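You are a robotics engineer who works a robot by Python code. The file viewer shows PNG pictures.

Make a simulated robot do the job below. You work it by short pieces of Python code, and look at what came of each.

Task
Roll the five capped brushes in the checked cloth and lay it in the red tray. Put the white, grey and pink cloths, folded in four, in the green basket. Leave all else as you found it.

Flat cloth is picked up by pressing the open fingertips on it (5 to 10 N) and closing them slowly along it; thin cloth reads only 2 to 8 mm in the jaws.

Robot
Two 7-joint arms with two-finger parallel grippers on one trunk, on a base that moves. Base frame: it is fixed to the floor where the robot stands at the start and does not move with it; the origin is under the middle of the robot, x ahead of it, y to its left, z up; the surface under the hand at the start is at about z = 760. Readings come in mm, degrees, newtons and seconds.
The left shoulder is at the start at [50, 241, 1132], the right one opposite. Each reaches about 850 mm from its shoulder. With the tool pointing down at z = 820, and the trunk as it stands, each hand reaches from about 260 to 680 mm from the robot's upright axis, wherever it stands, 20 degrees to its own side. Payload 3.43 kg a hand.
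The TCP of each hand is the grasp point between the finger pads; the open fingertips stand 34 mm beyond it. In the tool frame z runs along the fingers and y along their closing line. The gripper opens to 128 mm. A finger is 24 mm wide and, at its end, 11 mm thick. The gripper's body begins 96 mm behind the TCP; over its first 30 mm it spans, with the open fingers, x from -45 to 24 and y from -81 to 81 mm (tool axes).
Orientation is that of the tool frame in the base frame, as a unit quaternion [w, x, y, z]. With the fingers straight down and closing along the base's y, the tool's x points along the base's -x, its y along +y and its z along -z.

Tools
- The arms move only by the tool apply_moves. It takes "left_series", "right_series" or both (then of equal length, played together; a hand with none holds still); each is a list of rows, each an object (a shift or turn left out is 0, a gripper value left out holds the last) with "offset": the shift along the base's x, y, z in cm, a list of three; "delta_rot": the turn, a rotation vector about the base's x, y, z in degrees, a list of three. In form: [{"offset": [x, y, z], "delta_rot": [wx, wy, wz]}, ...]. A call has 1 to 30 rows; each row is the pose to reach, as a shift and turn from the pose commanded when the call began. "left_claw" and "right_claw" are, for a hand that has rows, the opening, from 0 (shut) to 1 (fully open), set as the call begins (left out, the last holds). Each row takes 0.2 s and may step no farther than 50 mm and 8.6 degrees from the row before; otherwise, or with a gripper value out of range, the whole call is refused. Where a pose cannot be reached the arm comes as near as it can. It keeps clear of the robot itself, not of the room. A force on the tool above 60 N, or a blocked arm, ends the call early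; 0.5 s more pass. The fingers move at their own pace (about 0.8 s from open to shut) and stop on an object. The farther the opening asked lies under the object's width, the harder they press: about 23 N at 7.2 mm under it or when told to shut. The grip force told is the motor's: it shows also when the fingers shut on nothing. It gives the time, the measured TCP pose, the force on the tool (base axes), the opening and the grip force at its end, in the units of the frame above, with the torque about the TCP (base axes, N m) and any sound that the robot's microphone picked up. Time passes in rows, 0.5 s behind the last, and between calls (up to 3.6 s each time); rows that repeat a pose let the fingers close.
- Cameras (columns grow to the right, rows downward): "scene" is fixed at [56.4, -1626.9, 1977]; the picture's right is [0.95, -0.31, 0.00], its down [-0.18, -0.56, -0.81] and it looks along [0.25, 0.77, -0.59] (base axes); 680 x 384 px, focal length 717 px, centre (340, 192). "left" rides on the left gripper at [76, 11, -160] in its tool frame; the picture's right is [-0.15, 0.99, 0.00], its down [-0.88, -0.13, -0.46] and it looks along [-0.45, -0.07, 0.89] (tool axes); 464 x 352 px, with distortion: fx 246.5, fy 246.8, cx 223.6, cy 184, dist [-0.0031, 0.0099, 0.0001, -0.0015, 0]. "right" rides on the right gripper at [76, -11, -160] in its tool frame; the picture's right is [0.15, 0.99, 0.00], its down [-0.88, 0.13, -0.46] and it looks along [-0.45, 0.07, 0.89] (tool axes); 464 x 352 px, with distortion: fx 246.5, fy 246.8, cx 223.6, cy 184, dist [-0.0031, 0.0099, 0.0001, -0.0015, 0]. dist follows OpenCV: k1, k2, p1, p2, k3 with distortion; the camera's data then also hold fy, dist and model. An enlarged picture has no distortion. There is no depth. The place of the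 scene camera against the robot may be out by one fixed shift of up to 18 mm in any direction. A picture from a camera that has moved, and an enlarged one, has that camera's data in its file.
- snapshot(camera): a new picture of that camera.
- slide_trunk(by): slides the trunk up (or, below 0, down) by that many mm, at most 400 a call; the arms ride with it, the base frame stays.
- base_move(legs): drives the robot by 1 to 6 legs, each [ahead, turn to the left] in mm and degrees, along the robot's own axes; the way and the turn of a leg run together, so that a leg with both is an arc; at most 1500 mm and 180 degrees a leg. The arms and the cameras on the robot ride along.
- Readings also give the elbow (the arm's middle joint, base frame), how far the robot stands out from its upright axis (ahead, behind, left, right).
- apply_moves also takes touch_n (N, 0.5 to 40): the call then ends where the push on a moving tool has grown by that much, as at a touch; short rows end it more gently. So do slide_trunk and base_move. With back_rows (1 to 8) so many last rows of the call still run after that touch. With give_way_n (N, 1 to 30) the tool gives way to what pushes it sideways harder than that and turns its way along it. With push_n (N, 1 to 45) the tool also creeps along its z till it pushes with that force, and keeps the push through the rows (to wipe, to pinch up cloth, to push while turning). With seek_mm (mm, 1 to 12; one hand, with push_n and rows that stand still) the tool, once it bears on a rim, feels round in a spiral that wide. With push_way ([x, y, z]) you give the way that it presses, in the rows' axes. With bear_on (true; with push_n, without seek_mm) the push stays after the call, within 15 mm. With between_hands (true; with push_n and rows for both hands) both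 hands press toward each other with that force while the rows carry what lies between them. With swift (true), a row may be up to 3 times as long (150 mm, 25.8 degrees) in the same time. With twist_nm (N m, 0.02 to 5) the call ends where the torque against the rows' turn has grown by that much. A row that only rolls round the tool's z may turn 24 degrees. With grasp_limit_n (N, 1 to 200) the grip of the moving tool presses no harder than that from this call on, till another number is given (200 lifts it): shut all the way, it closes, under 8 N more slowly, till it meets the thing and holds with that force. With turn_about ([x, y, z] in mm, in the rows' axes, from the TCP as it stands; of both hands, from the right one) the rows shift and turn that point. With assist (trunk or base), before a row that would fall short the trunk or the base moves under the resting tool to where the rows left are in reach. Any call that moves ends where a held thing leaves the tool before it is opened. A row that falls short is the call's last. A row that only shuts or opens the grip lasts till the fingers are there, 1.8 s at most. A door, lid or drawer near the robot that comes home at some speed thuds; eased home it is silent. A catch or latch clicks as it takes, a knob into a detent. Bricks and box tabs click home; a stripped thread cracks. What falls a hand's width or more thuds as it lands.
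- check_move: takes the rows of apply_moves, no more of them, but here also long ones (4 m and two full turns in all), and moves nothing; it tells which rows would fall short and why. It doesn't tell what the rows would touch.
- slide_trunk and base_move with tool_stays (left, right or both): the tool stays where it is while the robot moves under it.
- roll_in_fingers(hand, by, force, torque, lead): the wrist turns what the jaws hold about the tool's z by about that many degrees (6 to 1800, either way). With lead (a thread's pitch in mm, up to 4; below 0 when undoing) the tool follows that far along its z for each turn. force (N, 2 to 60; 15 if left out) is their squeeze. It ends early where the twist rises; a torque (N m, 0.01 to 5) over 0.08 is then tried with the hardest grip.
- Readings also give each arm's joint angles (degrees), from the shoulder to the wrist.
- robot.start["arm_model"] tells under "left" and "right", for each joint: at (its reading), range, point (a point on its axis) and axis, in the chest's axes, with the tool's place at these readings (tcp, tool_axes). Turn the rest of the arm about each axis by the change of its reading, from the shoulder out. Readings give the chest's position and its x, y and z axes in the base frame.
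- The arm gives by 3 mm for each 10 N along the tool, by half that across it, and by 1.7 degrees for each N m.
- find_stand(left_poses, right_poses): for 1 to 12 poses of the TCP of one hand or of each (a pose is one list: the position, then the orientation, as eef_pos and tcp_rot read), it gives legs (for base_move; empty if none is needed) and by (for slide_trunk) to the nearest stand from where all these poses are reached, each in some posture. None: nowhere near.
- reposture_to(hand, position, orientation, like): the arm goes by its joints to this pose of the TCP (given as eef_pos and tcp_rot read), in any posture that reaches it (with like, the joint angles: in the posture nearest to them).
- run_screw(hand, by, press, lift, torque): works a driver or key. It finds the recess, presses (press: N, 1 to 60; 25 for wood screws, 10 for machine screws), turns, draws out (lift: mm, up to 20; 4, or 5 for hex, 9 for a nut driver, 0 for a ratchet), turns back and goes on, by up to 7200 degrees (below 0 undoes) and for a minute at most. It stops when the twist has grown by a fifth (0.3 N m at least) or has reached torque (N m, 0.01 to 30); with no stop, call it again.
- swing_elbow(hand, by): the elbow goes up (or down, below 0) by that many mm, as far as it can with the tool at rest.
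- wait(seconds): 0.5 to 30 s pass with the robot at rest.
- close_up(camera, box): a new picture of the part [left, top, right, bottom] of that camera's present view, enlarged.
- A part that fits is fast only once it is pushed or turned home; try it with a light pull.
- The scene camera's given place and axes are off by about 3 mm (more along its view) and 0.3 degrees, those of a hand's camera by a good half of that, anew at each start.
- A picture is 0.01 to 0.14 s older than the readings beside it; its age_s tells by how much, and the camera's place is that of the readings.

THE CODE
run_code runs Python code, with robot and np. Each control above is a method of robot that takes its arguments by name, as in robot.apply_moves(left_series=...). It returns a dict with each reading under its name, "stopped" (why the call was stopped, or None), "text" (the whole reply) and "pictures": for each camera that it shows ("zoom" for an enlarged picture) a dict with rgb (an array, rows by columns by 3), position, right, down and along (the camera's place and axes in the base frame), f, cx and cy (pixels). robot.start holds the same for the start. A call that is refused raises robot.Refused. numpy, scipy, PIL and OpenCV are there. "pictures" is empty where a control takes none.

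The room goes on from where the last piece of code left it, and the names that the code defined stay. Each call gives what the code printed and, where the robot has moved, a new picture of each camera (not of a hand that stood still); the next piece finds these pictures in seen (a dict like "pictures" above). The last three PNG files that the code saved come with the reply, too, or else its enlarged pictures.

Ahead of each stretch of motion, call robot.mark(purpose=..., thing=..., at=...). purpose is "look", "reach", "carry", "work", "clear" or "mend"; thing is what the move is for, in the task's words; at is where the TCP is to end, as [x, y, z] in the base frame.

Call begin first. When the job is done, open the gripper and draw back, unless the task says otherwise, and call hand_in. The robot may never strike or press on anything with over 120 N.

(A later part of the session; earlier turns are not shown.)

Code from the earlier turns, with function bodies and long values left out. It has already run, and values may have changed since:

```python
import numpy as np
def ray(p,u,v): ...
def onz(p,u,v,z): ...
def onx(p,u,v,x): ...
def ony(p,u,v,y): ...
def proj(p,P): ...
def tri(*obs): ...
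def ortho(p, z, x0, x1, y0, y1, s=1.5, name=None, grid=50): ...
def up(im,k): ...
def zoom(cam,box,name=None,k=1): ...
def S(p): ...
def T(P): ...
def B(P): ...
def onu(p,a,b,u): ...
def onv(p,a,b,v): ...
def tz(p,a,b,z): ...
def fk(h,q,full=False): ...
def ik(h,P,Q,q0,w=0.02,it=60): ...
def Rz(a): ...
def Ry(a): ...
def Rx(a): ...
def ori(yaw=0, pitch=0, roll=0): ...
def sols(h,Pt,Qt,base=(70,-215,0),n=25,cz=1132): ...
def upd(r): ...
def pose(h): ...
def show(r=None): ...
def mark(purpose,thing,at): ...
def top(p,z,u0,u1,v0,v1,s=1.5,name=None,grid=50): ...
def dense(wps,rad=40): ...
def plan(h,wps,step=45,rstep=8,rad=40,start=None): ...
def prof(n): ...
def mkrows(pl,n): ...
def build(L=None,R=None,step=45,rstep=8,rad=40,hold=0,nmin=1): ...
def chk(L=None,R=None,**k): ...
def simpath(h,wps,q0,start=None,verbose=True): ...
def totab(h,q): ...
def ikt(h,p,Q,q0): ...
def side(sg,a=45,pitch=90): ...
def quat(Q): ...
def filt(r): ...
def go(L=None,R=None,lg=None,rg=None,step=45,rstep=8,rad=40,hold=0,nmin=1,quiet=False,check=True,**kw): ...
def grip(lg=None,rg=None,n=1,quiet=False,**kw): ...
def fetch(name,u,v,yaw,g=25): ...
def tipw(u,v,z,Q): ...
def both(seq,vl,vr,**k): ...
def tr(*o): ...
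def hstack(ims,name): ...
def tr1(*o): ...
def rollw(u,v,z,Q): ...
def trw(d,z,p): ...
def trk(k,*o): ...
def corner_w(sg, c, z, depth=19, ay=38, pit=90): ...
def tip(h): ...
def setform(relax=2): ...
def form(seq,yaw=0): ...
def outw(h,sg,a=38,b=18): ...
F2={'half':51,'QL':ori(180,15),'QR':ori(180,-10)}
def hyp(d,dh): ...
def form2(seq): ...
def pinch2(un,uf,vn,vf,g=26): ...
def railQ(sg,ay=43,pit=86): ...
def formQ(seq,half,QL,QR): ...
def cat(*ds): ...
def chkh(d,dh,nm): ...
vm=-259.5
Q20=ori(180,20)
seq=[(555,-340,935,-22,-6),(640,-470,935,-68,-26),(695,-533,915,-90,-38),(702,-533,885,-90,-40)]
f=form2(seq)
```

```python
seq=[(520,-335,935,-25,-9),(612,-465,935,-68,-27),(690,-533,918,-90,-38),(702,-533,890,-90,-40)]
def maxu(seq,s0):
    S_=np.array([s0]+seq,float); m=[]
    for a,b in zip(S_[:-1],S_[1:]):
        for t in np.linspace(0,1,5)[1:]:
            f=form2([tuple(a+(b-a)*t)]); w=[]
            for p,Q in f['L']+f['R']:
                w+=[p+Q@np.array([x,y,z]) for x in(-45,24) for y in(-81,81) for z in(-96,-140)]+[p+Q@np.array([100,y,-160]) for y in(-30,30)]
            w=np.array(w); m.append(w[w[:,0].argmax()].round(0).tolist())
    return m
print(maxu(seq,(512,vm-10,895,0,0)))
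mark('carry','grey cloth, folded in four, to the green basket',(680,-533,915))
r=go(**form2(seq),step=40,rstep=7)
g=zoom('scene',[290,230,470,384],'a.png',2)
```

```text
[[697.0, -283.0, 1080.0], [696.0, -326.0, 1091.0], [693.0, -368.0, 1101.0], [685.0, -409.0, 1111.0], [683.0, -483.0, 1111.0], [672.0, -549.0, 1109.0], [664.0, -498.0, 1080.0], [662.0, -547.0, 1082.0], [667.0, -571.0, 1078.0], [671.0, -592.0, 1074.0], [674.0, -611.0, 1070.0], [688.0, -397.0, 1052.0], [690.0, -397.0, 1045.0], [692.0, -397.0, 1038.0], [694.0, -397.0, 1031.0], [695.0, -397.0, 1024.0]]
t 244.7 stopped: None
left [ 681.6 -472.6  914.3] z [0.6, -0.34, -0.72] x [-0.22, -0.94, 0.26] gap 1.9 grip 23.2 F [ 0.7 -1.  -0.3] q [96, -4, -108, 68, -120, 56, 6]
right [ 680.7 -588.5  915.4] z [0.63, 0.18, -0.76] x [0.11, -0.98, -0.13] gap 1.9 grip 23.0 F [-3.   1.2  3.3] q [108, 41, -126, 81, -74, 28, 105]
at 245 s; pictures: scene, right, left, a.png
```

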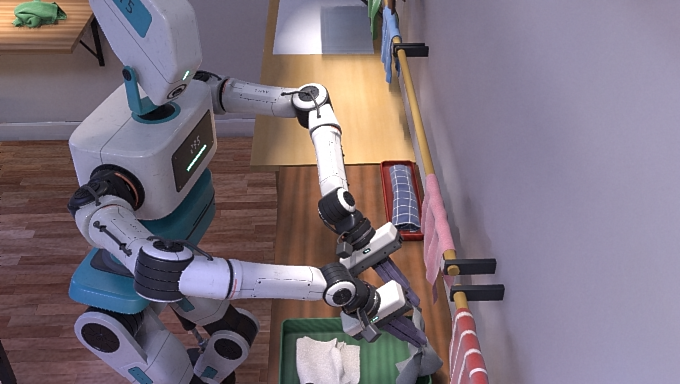

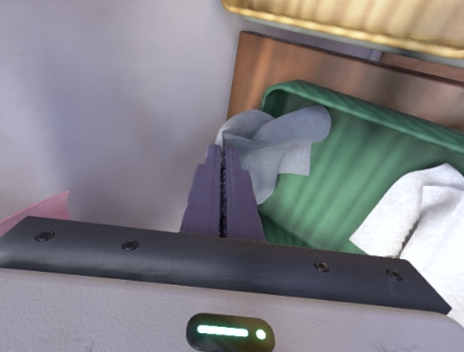

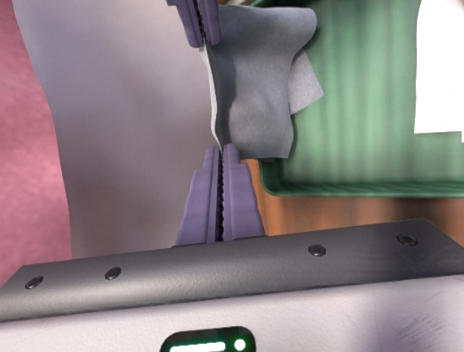

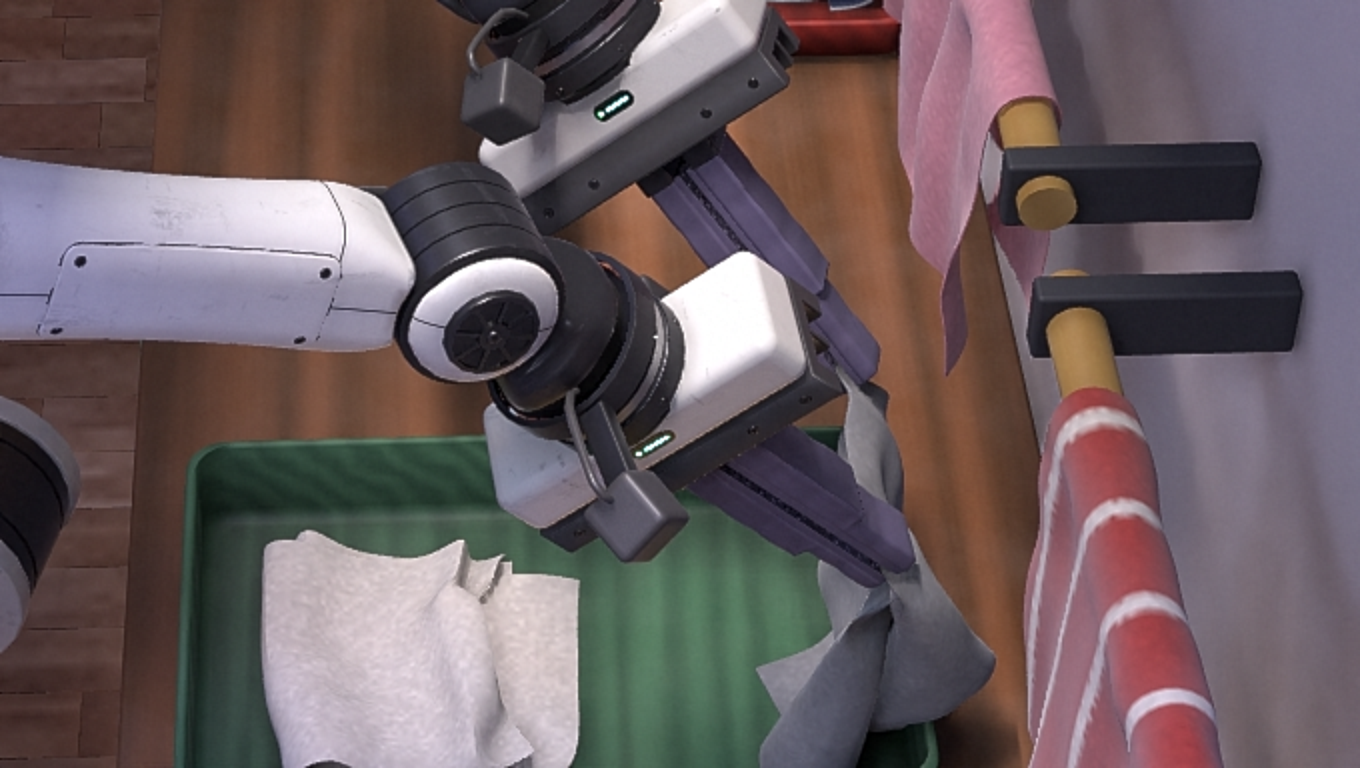

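```python
g=zoom('scene',[370,295,470,384],'a.png',2)
h2=zoom('left',[170,0,370,200],'b.png',2)
h3=zoom('right',[190,80,360,230],'c.png',2)
```

```text
at 245 s; pictures: a.png, b.png, c.png
```

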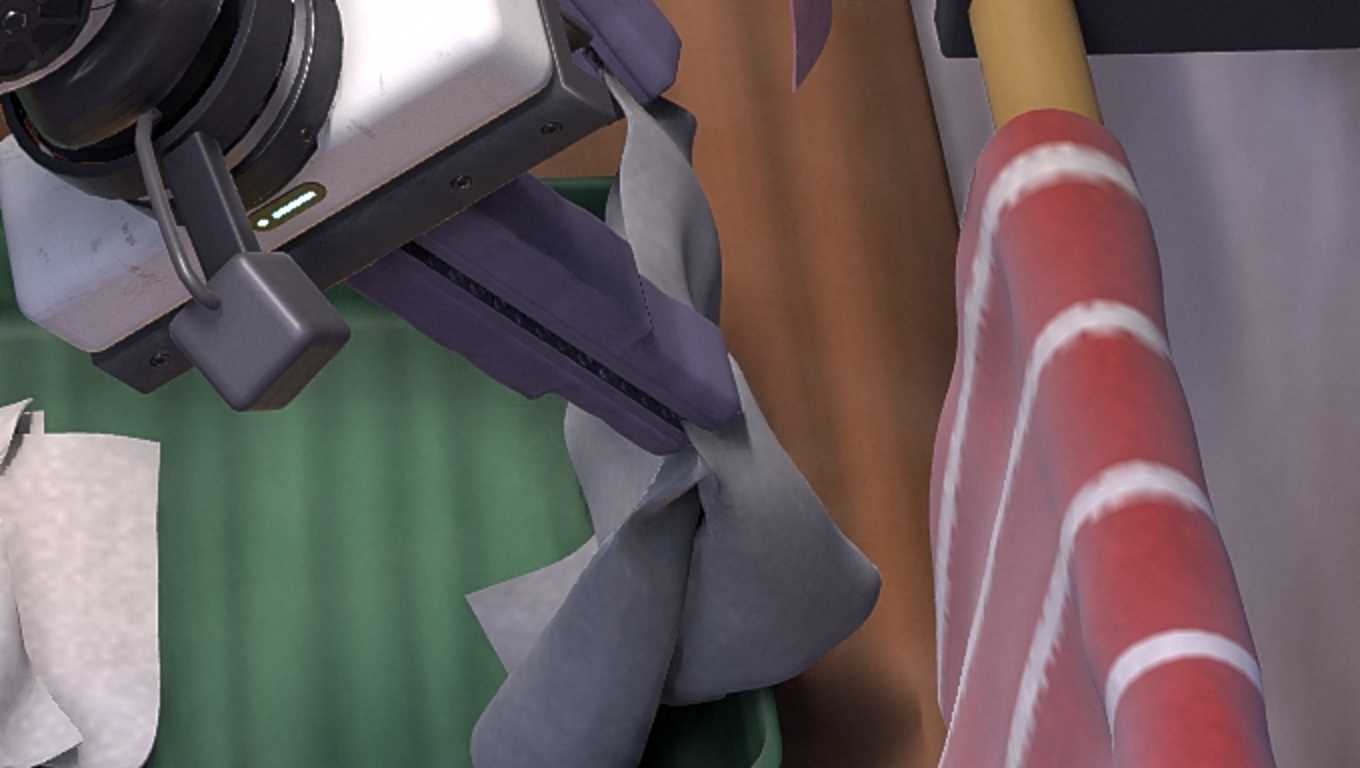

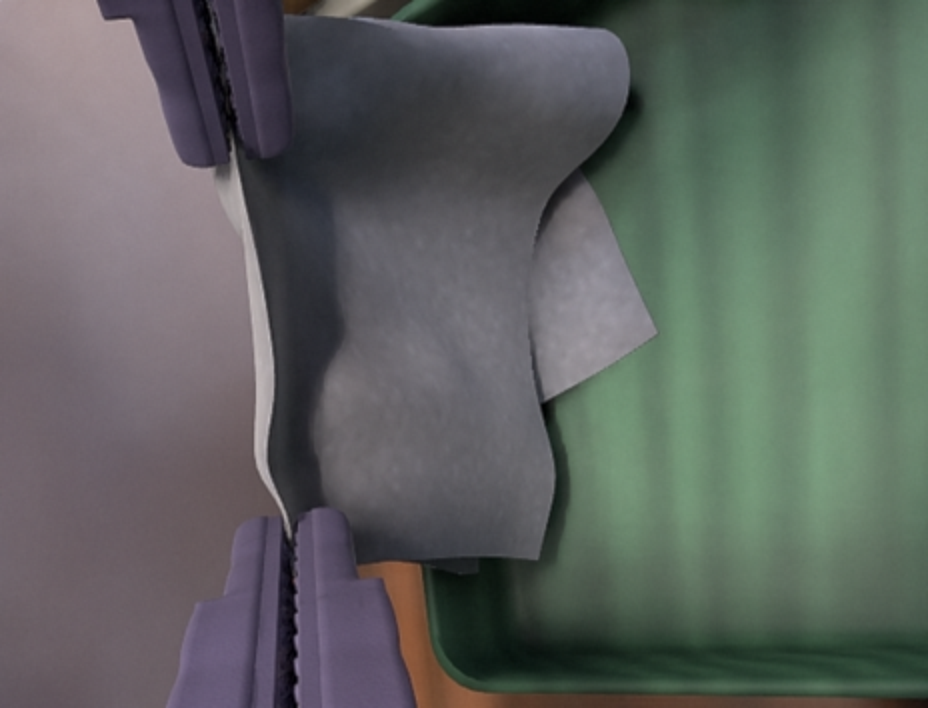

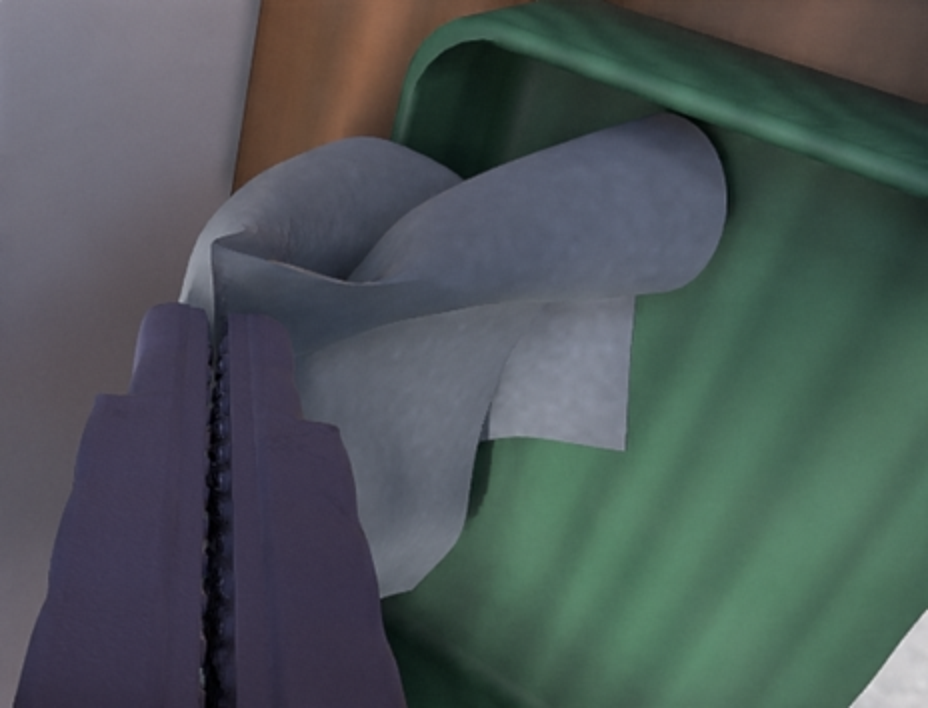

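```python
def form3(seq,d=None):
    # right fingertips (u,v,z), yaw, lean, tilt phi (right hand higher), extra pitch left, extra pitch right
    L=[];R=[]; d=d or 2*F2['half']
    for u,v,z,yaw,ln,ph,pl,pr in seq:
        PR=np.array([u,v,z],float); Y=Rz(yaw)
        PL=PR+Y@Ry(-ph)@np.array([-d,0,0])
        L.append(tipw(*PL,Y@Ry(-pl)@Rx(-ln)@F2['QL'])); R.append(tipw(*PR,Y@Ry(-pr)@Rx(-ln)@F2['QR']))
    return dict(L=L,R=R)
print(Ry(-50)@np.array([-98,0,0]))
seq3=[(675,-565,950,-78,-28,12,8,8),(635,-505,985,-48,0,55,42,35)]
f=form3(seq3,96); chk(**f,step=30,rstep=7)
for p,Q in f['L']+f['R']:
    w=np.array([p+Q@np.array([x,y,z]) for x in(-45,24) for y in(-81,81) for z in(-96,-140)]+[p+Q@np.array([100,y,-160]) for y in(-30,30)])
    print(p.round(0),w[w[:,0].argmax()].round(0))
```

```text
[-63.    0.  -75.1]
rows 11
every row is in reach
[ 638. -461.  956.] [ 657. -429. 1079.]
[ 578. -442.  922.] [ 589. -333.  989.]
[ 660. -570.  980.] [ 693. -587. 1102.]
[ 625. -494. 1016.] [ 673. -426. 1113.]
at 245 s; pictures: scene
```

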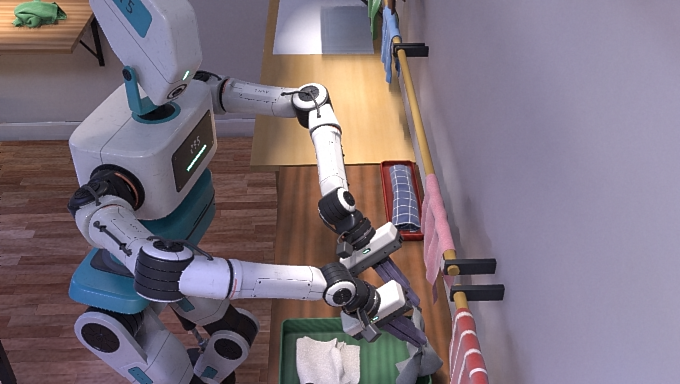

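```python
mark('mend','grey cloth: let the slipped inner layer slide back',(600,-470,970))
r=go(**f,step=30,rstep=7)
g=zoom('scene',[310,255,470,384],'a.png',2)
```

```text
t 248.0 stopped: None
left [ 578.2 -441.3  922.5] z [0.59, -0.66, -0.47] x [0.31, -0.35, 0.88] gap 1.9 grip 23.4 F [ 1.6 -1.6  1.1] q [80, 16, -98, 108, -164, 60, 82]
right [ 625.3 -494.2 1016.1] z [0.28, -0.32, -0.91] x [0.61, -0.67, 0.42] gap 1.9 grip 22.9 F [-1.3  0.2  1.5] q [126, 14, -126, 80, -76, 73, 90]
at 248 s; pictures: scene, right, left, a.png
```

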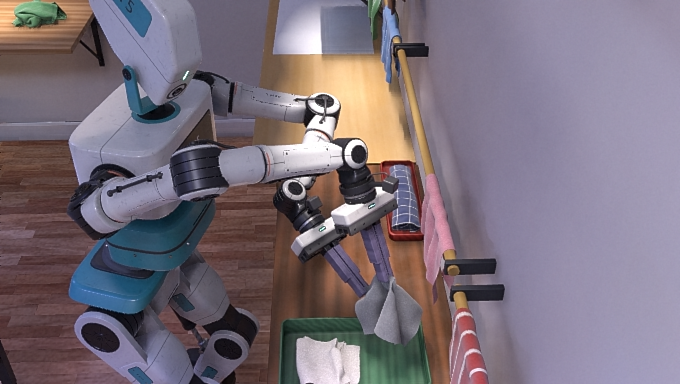

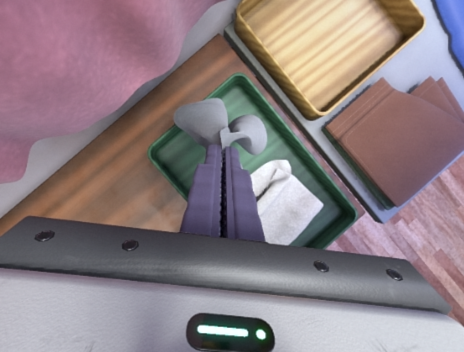

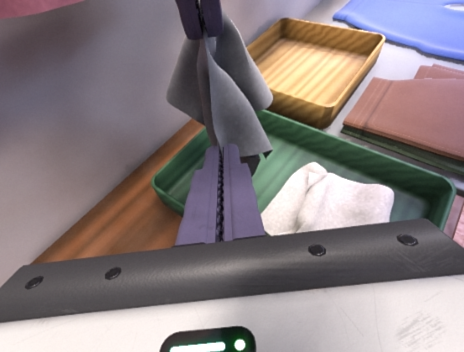

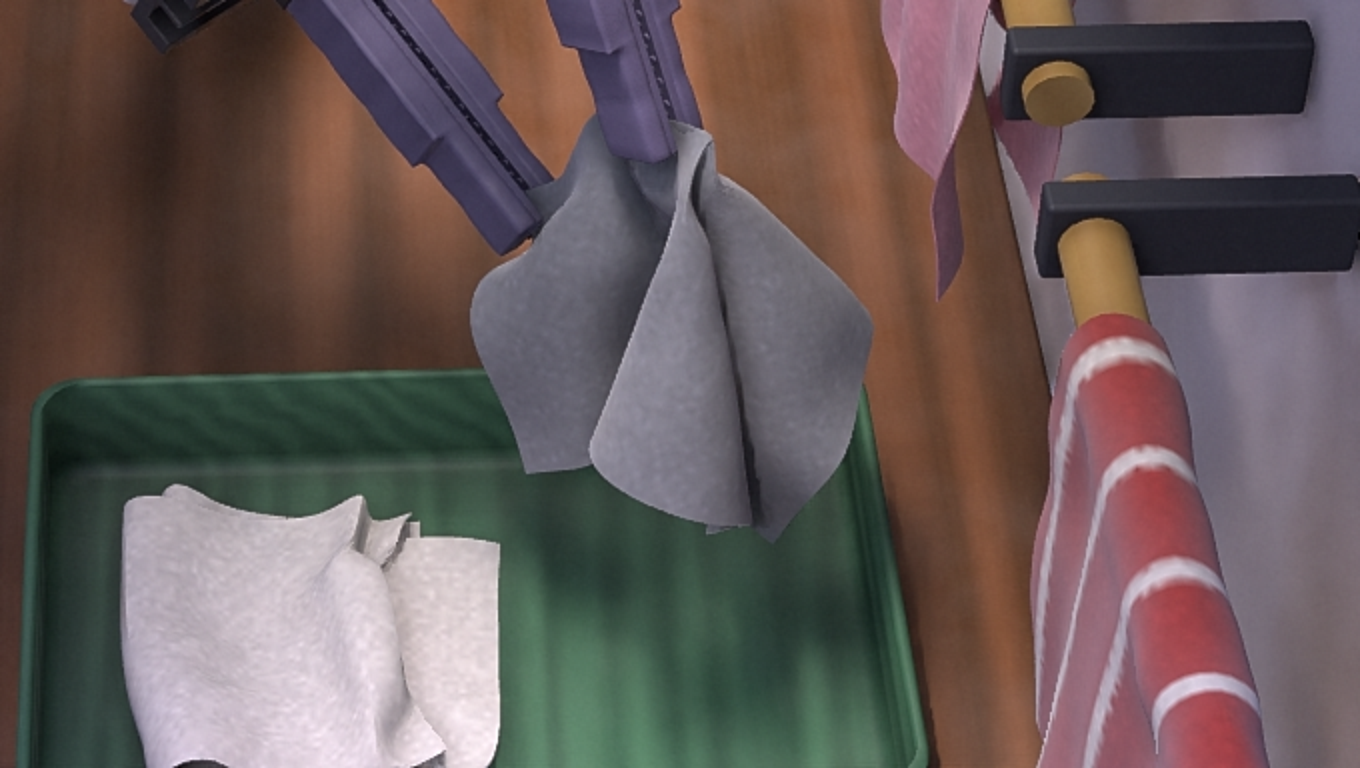

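```python
g=zoom('scene',[335,265,445,350],'a.png',2)
h2=zoom('left',[140,10,310,200],'b.png',2)
h3=zoom('right',[160,80,290,190],'c.png',2)
```

```text
at 249 s; pictures: a.png, b.png, c.png
```

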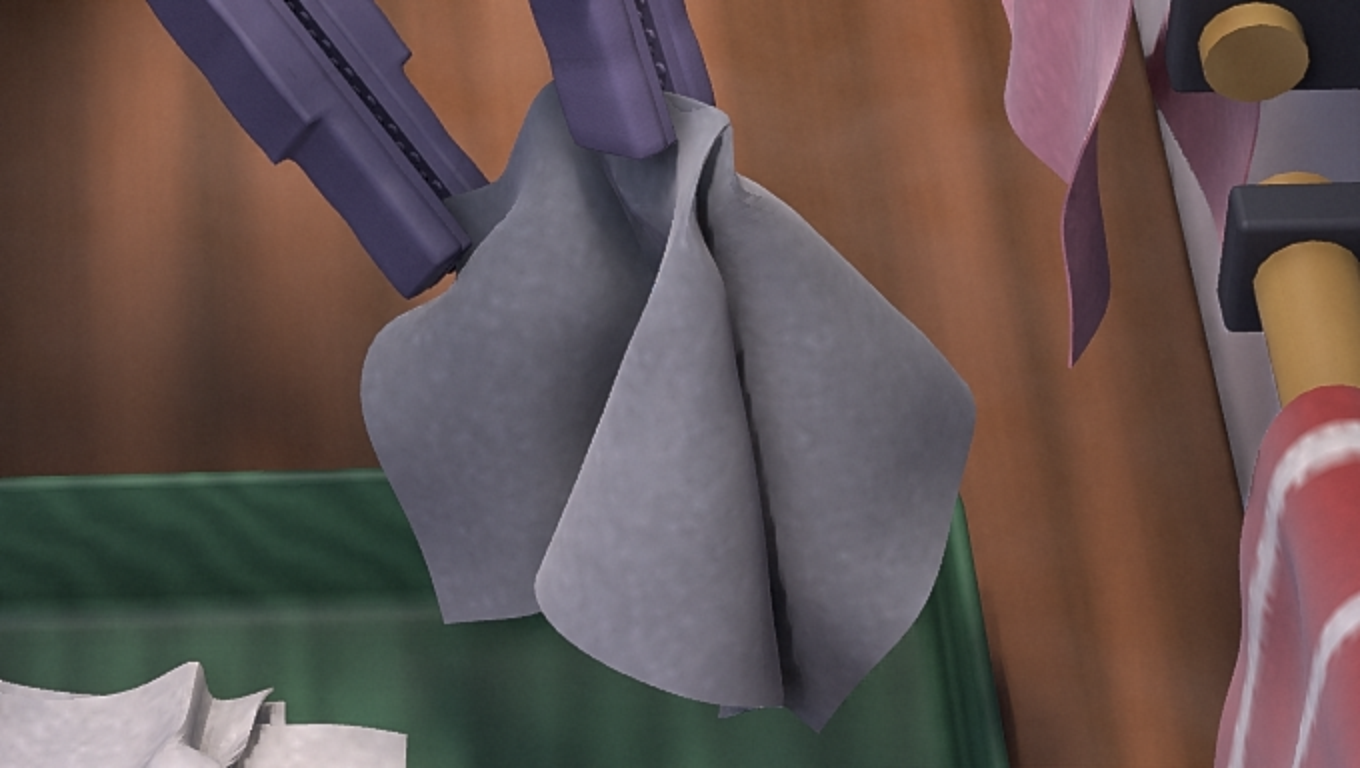

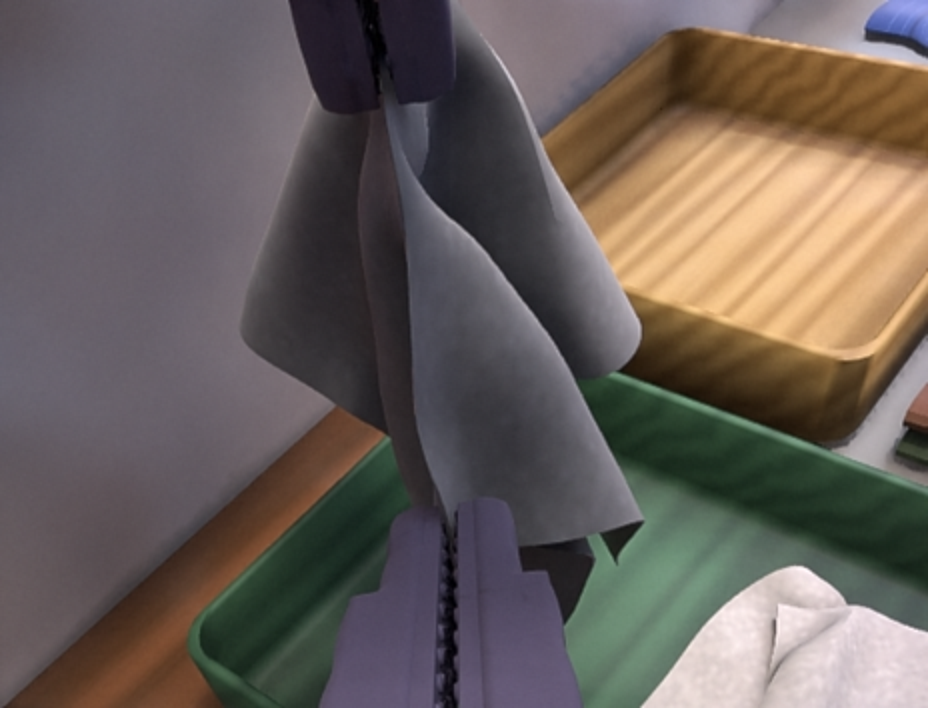

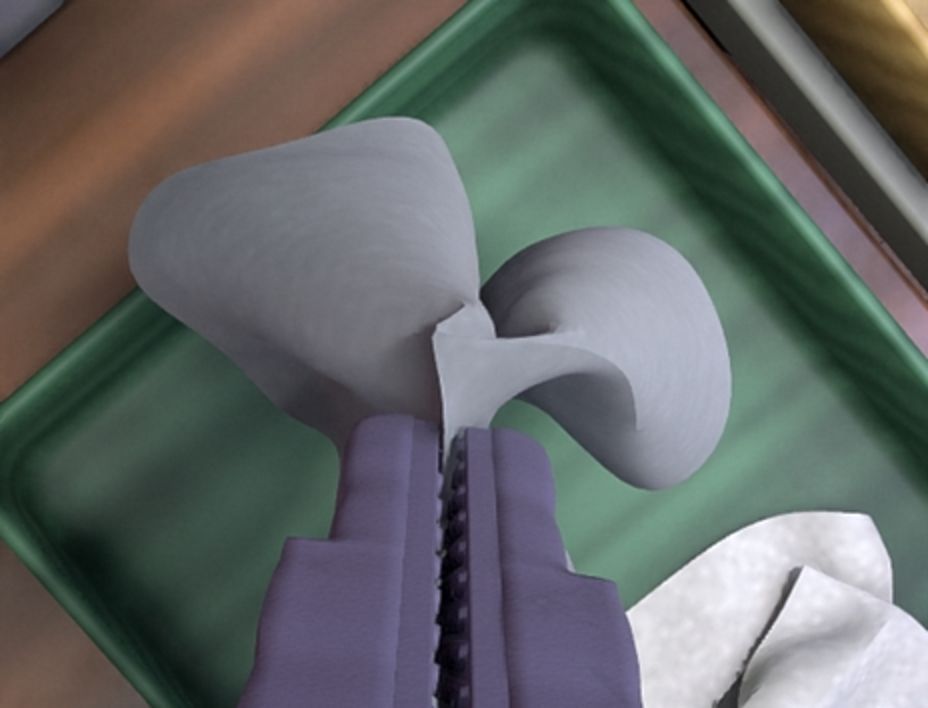

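```python
L=[tipw(570,-400,985,ori(180,0)*0+Rz(-35)@ori(180,40)),tipw(525,-300,1050,Rz(-10)@ori(180,15))]
R=[tipw(635,-450,1005,Rz(-38)@ori(180,15)),tipw(606,-330,1030,Rz(-15)@ori(180,-8))]
chk(L=L,R=R,step=35)
for p,Q in L+R:
    w=np.array([p+Q@np.array([x,y,z]) for x in(-45,24) for y in(-81,81) for z in(-96,-140)]+[p+Q@np.array([100,y,-160]) for y in(-30,30)])
    print(p.round(0),w[w[:,0].argmax()].round(0))
```

```text
rows 9
every row is in reach
[ 552. -387. 1011.] [ 563. -296. 1100.]
[ 516. -298. 1083.] [ 576. -279. 1263.]
[ 628. -445. 1038.] [ 690. -455. 1218.]
[ 611. -331. 1064.] [ 735. -334. 1208.]
at 249 s; pictures: scene
```

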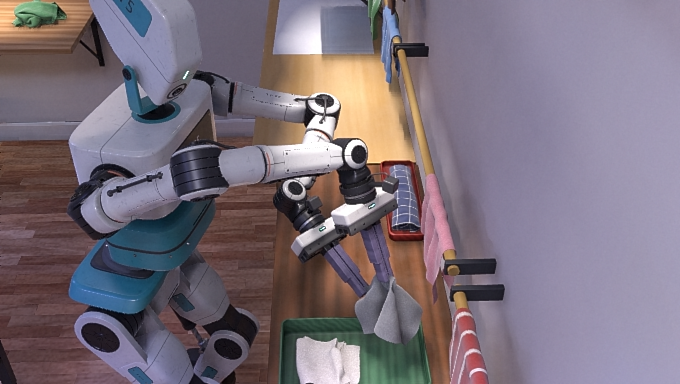

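```python
L=[tipw(555,-385,985,Rz(-32)@ori(180,42)),tipw(505,-290,1045,Rz(-10)@ori(180,22))]
R=[tipw(608,-425,1005,Rz(-35)@ori(180,15)),tipw(583,-310,1025,Rz(-15)@ori(180,0))]
a=build(L,R,35,8,40,0,1)
def tips_of(a):
    out={}
    for h in('left','right'):
        if h+'_series' not in a: continue
        p,Q=pose(h); o=[]
        for row in a[h+'_series']:
            from scipy.spatial.transform import Rotation as Rot
            Qn=Rot.from_rotvec(np.radians(T(np.array(row['delta_rot'],float)))).as_matrix()@Q
            o.append(p+T(np.array(row['offset'])*10)+34*Qn[:,2])
        out[h]=np.array(o)
    return out
t_=tips_of(a); print(np.linalg.norm(t_['left']-t_['right'],axis=1).round(0))
for p,Q in R:
    w=np.array([p+Q@np.array([x,y,z]) for x in(-45,24) for y in(-81,81) for z in(-96,-140)]+[p+Q@np.array([100,y,-160]) for y in(-30,30)])
    print(p.round(0),w[w[:,0].argmax()].round(0))
if np.linalg.norm(t_['left']-t_['right'],axis=1).max()<101:
    mark('mend','grey cloth: shake out the slipped fold',(500,-290,1075))
    r=go(L=L,R=R,step=35)
```

```text
[89. 78. 68. 64. 64. 67. 73. 79. 83.]
[ 601. -420. 1038.] [ 663. -427. 1218.]
[ 583. -310. 1059.] [ 687. -307. 1219.]
t 251.4 stopped: None
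left [ 492.1 -287.8 1076.3] z [0.37, -0.06, -0.93] x [0.91, -0.16, 0.37] gap 1.9 grip 23.0 F [ 0.3 -0.4 -0.4] q [114, 17, -82, 109, -85, 99, 98]
right [ 582.2 -309.3 1058.8] z [0.0, 0.01, -1.0] x [0.97, -0.25, 0.0] gap 1.9 grip 23.3 F [-1.  -2.   0.5] q [120, -1, -108, 61, -55, 90, 56]
at 251 s; pictures: scene, right, left
```

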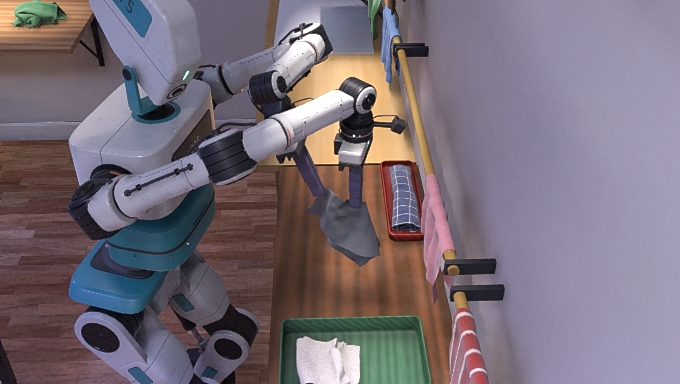

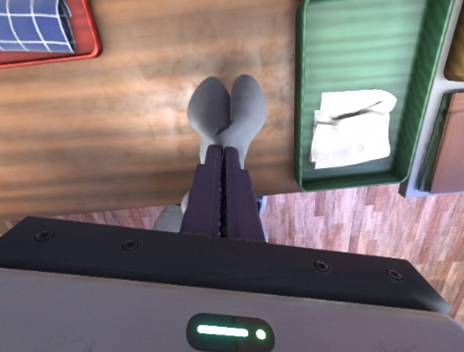

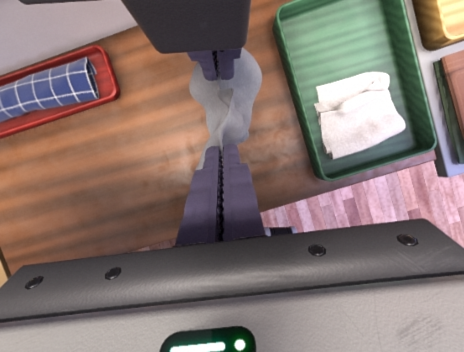

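```python
Qa=railQ(-1,62,75)
R=[tipw(588,-345,1040,Rz(-5)@ori(180,8,8)),tipw(500,-440,965,Qa)]
chk(R=R,step=40)
grip(rg=30,n=1,quiet=True)
r=go(R=R,rg=40,step=40)
g=zoom('scene',[270,170,420,320],'a.png',2)
```

```text
rows 15
every row is in reach
t 257.2 stopped: None
left [ 492.3 -287.9 1076.1] z [0.37, -0.06, -0.93] x [0.91, -0.16, 0.37] gap 1.9 grip 22.7 F [ 1.  -0.3 -0.6] q [114, 17, -82, 109, -85, 99, 98]
right [ 484.9 -469.6  973.9] z [0.45, 0.85, -0.26] x [0.12, 0.23, 0.97] gap 39.9 grip 0.2 F [ 3.4  4.5 -0.6] q [67, 74, -80, 110, -22, 41, -88]
at 257 s; pictures: scene, right, a.png
```

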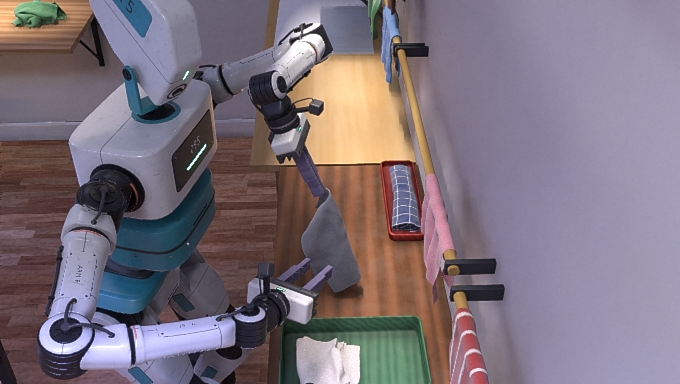

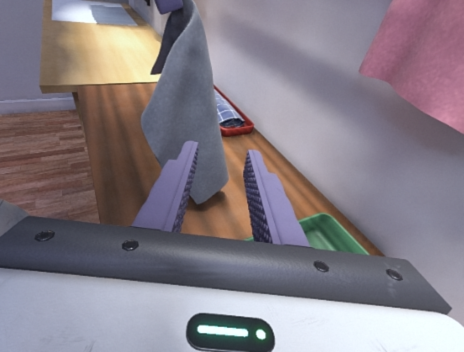

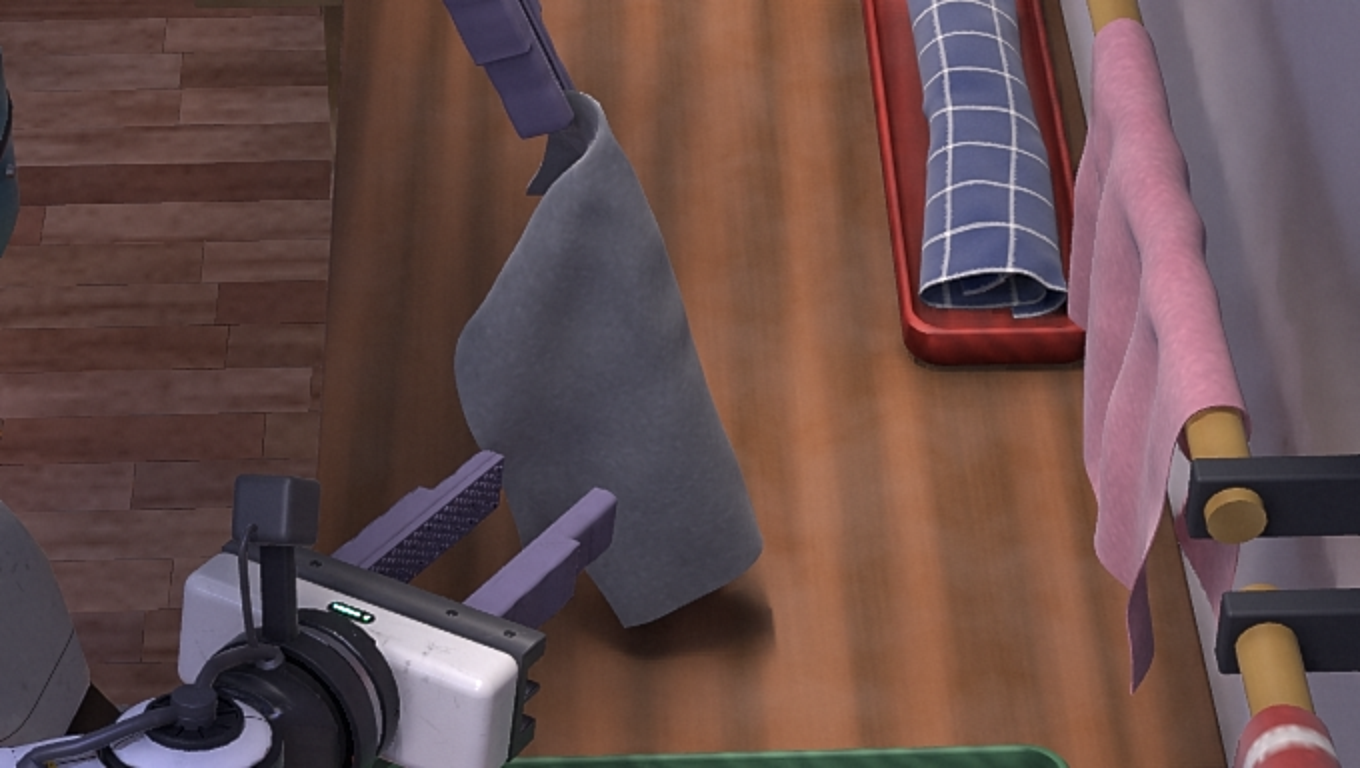

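```python
g=zoom('scene',[280,180,390,300],'a.png',2)
h3=zoom('right',[110,0,270,220],'c.png',2)
h2=zoom('left',[120,40,340,260],'b.png',2)
```

```text
at 260 s; pictures: a.png, c.png, b.png
```

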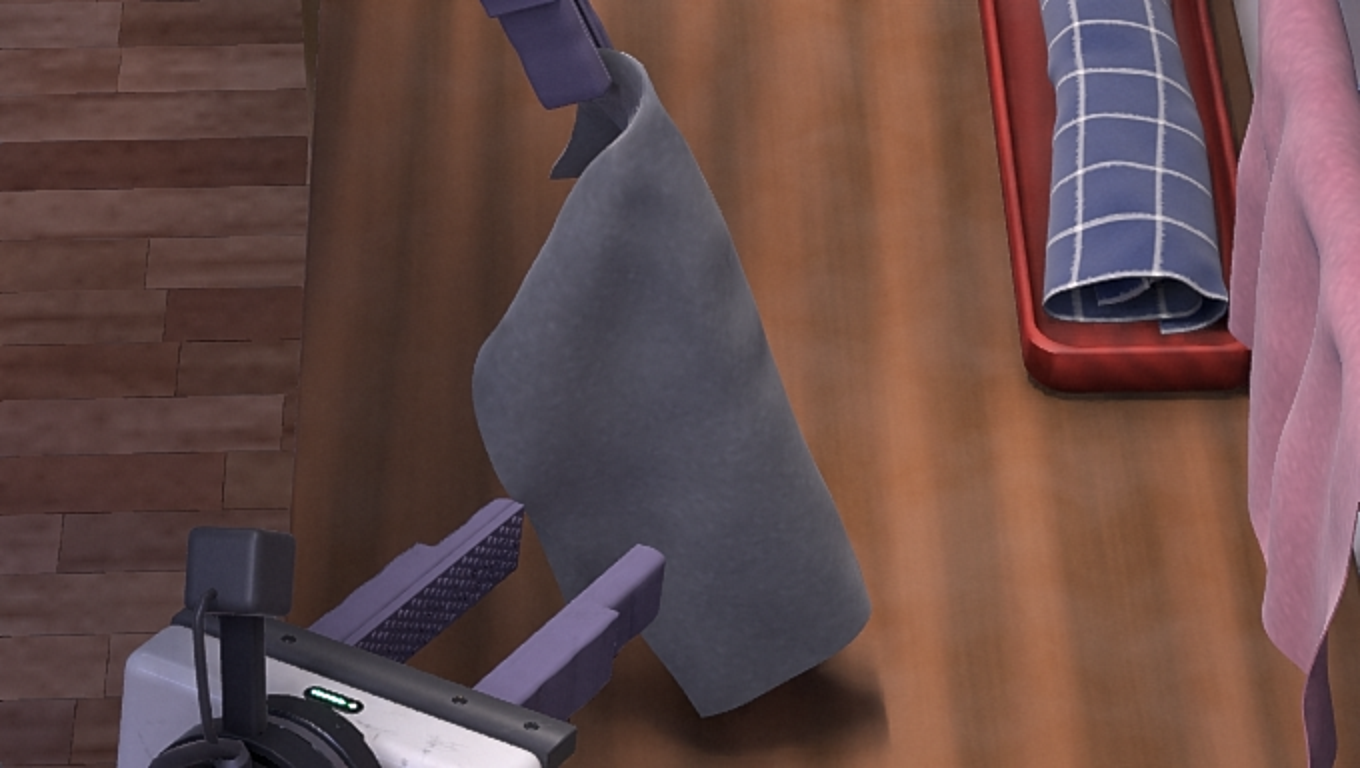

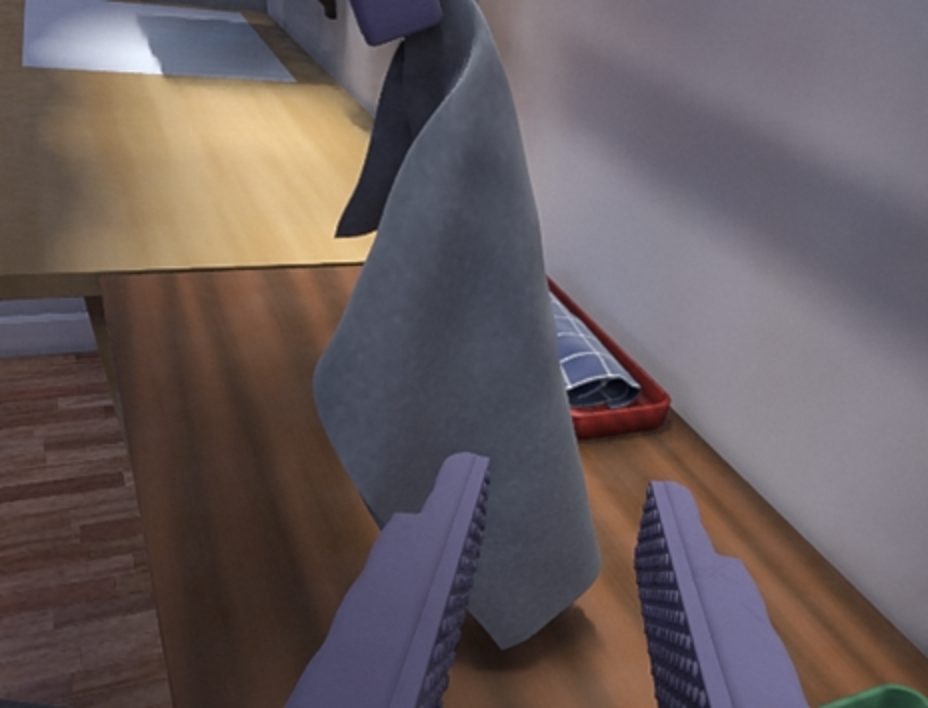

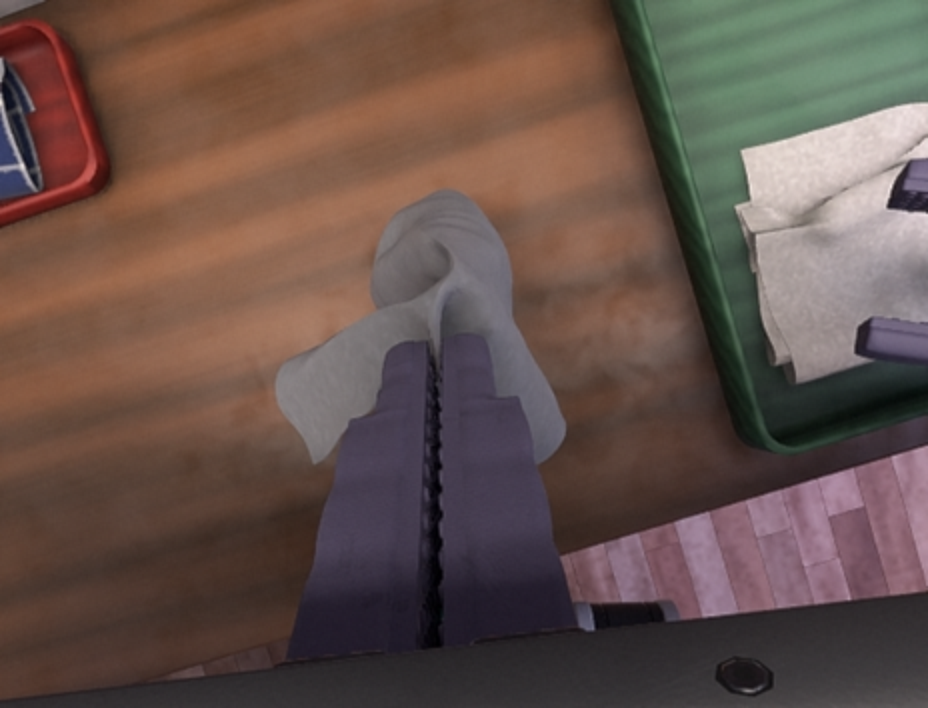

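```python
s=S(g)
print('A',tr((s,551,179),(h3,336,237),(h2,316,463)))
print('Bflare',tr((s,473,375),(h3,314,385),(h2,565,428)))
print('C',tr((s,702,716),(h3,502,648)))
print('mid bottom',tr((s,871,610),(h3,600,568)))
print('A flare', [tz(h2,277/2,380/2,z).round(0).tolist() for z in(930,945,960)])
print(tip('left'))
print([(j['range']) for j in robot.start['arm_model']['left']['joints']] if 'joints' in robot.start['arm_model']['left'] else robot.start['arm_model']['left'])
```

```text
A (array([ 492. , -230.9,  960.7]), [1.6, 2.4, 2.5])
Bflare (array([ 466.9, -322.4,  943.6]), [3.7, 7.8, 11.4])
C (array([ 544.2, -321.1,  777.9]), [2.9, 2.9])
mid bottom (array([ 606.8, -304.5,  809.5]), [0.6, 0.6])
A flare [[531.0, -219.0, 930.0], [530.0, -223.0, 945.0], [528.0, -227.0, 960.0]]
[ 504.8 -290.1 1044.6]
{'at': [134.94, -12.57, -106.49, 44.02, -40.98, 104.68, -123.35], 'range': [[-66.0, 170.0], [-23.0, 147.0], [-147.0, 147.0], [2.0, 144.0], [-164.0, 164.0], [-115.0, 115.0], [-172.0, 172.0]], 'point': [[50.0, 176.7, 0.0], [50.0, 241.1, 0.0], [114.3, 220.9, 64.1], [265.2, 155.0, 206.8], [325.3, 88.0, 245.7], [434.2, -76.6, 297.5], [434.1, -76.7, 242.5]], 'axis': [[0.0, -1.0, 0.0], [-0.7064, 0.0, 0.7079], [-0.6909, 0.2176, -0.6894], [0.721, 0.2771, -0.6351], [-0.5336, 0.8068, -0.2538], [0.8342, 0.5514, -0.001], [0.0007, 0.0009, 1.0]], 'slides': [False, False, False, False, False, False, False], 'tcp': [434.0, -76.8, 61.5], 'tool_axes': [[-1.0, -0.002, 0.0007], [-0.002, 1.0, -0.0009], [-0.0007, -0.0009, -1.0]]}
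at 260 s; pictures: none, as the robot has not moved
```

```python
def Qzx(z,x):
    z=np.array(z,float); z/=np.linalg.norm(z); x=np.array(x,float); x-=z*(x@z); x/=np.linalg.norm(x); return np.column_stack([x,np.cross(z,x),z])
QLn=Rz(52)@pose('left')[1]
Qg=Qzx((0.44,0.86,-0.22),(0.40,-0.25,0.88))
A0=np.array([495.5,-259,966])
L=[tipw(550,-285,1050,QLn)]; R=[tipw(*(A0-75*Qg[:,2]+10*Qg[:,0]),Qg)]
chk(L=L,R=R,step=25,rstep=6)
chk(R=R+[tipw(*(A0+20*Qg[:,2]+10*Qg[:,0]),Qg)])
```

```text
rows 10
every row is in reach
rows 7
every row is in reach
at 260 s; pictures: scene
```

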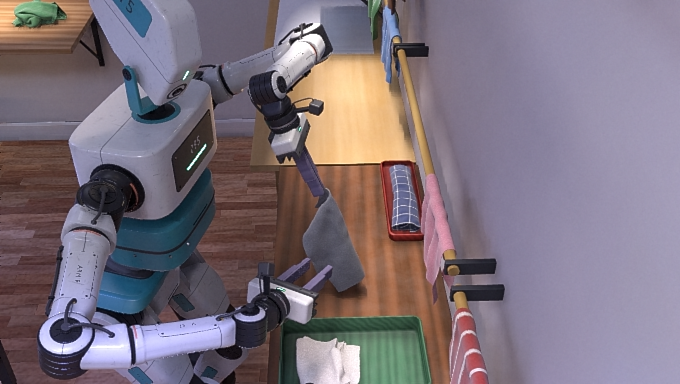

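```python
mark('mend','grey cloth: take a corner',(460,-340,995))
r=go(L=L,R=R,step=25,rstep=6)
g=zoom('scene',[280,180,390,300],'a.png',2)
h3=zoom('right',[140,20,330,220],'c.png',2)
h2=zoom('left',[120,40,340,260],'b.png',2)
```

```text
t 262.6 stopped: None
left [ 540.8 -293.2 1082.3] z [0.28, 0.25, -0.93] x [0.69, 0.62, 0.37] gap 1.9 grip 22.5 F [-1.1 -0.4 -0.2] q [125, 4, -101, 82, -71, 102, 130]
right [ 452.6 -353.7  999.1] z [0.44, 0.87, -0.23] x [0.52, -0.04, 0.85] gap 39.9 grip 0.1 F [ 4.4  4.8 -2.5] q [77, 69, -92, 129, -30, 18, -47]
at 263 s; pictures: scene, right, left, a.png, c.png, b.png
```

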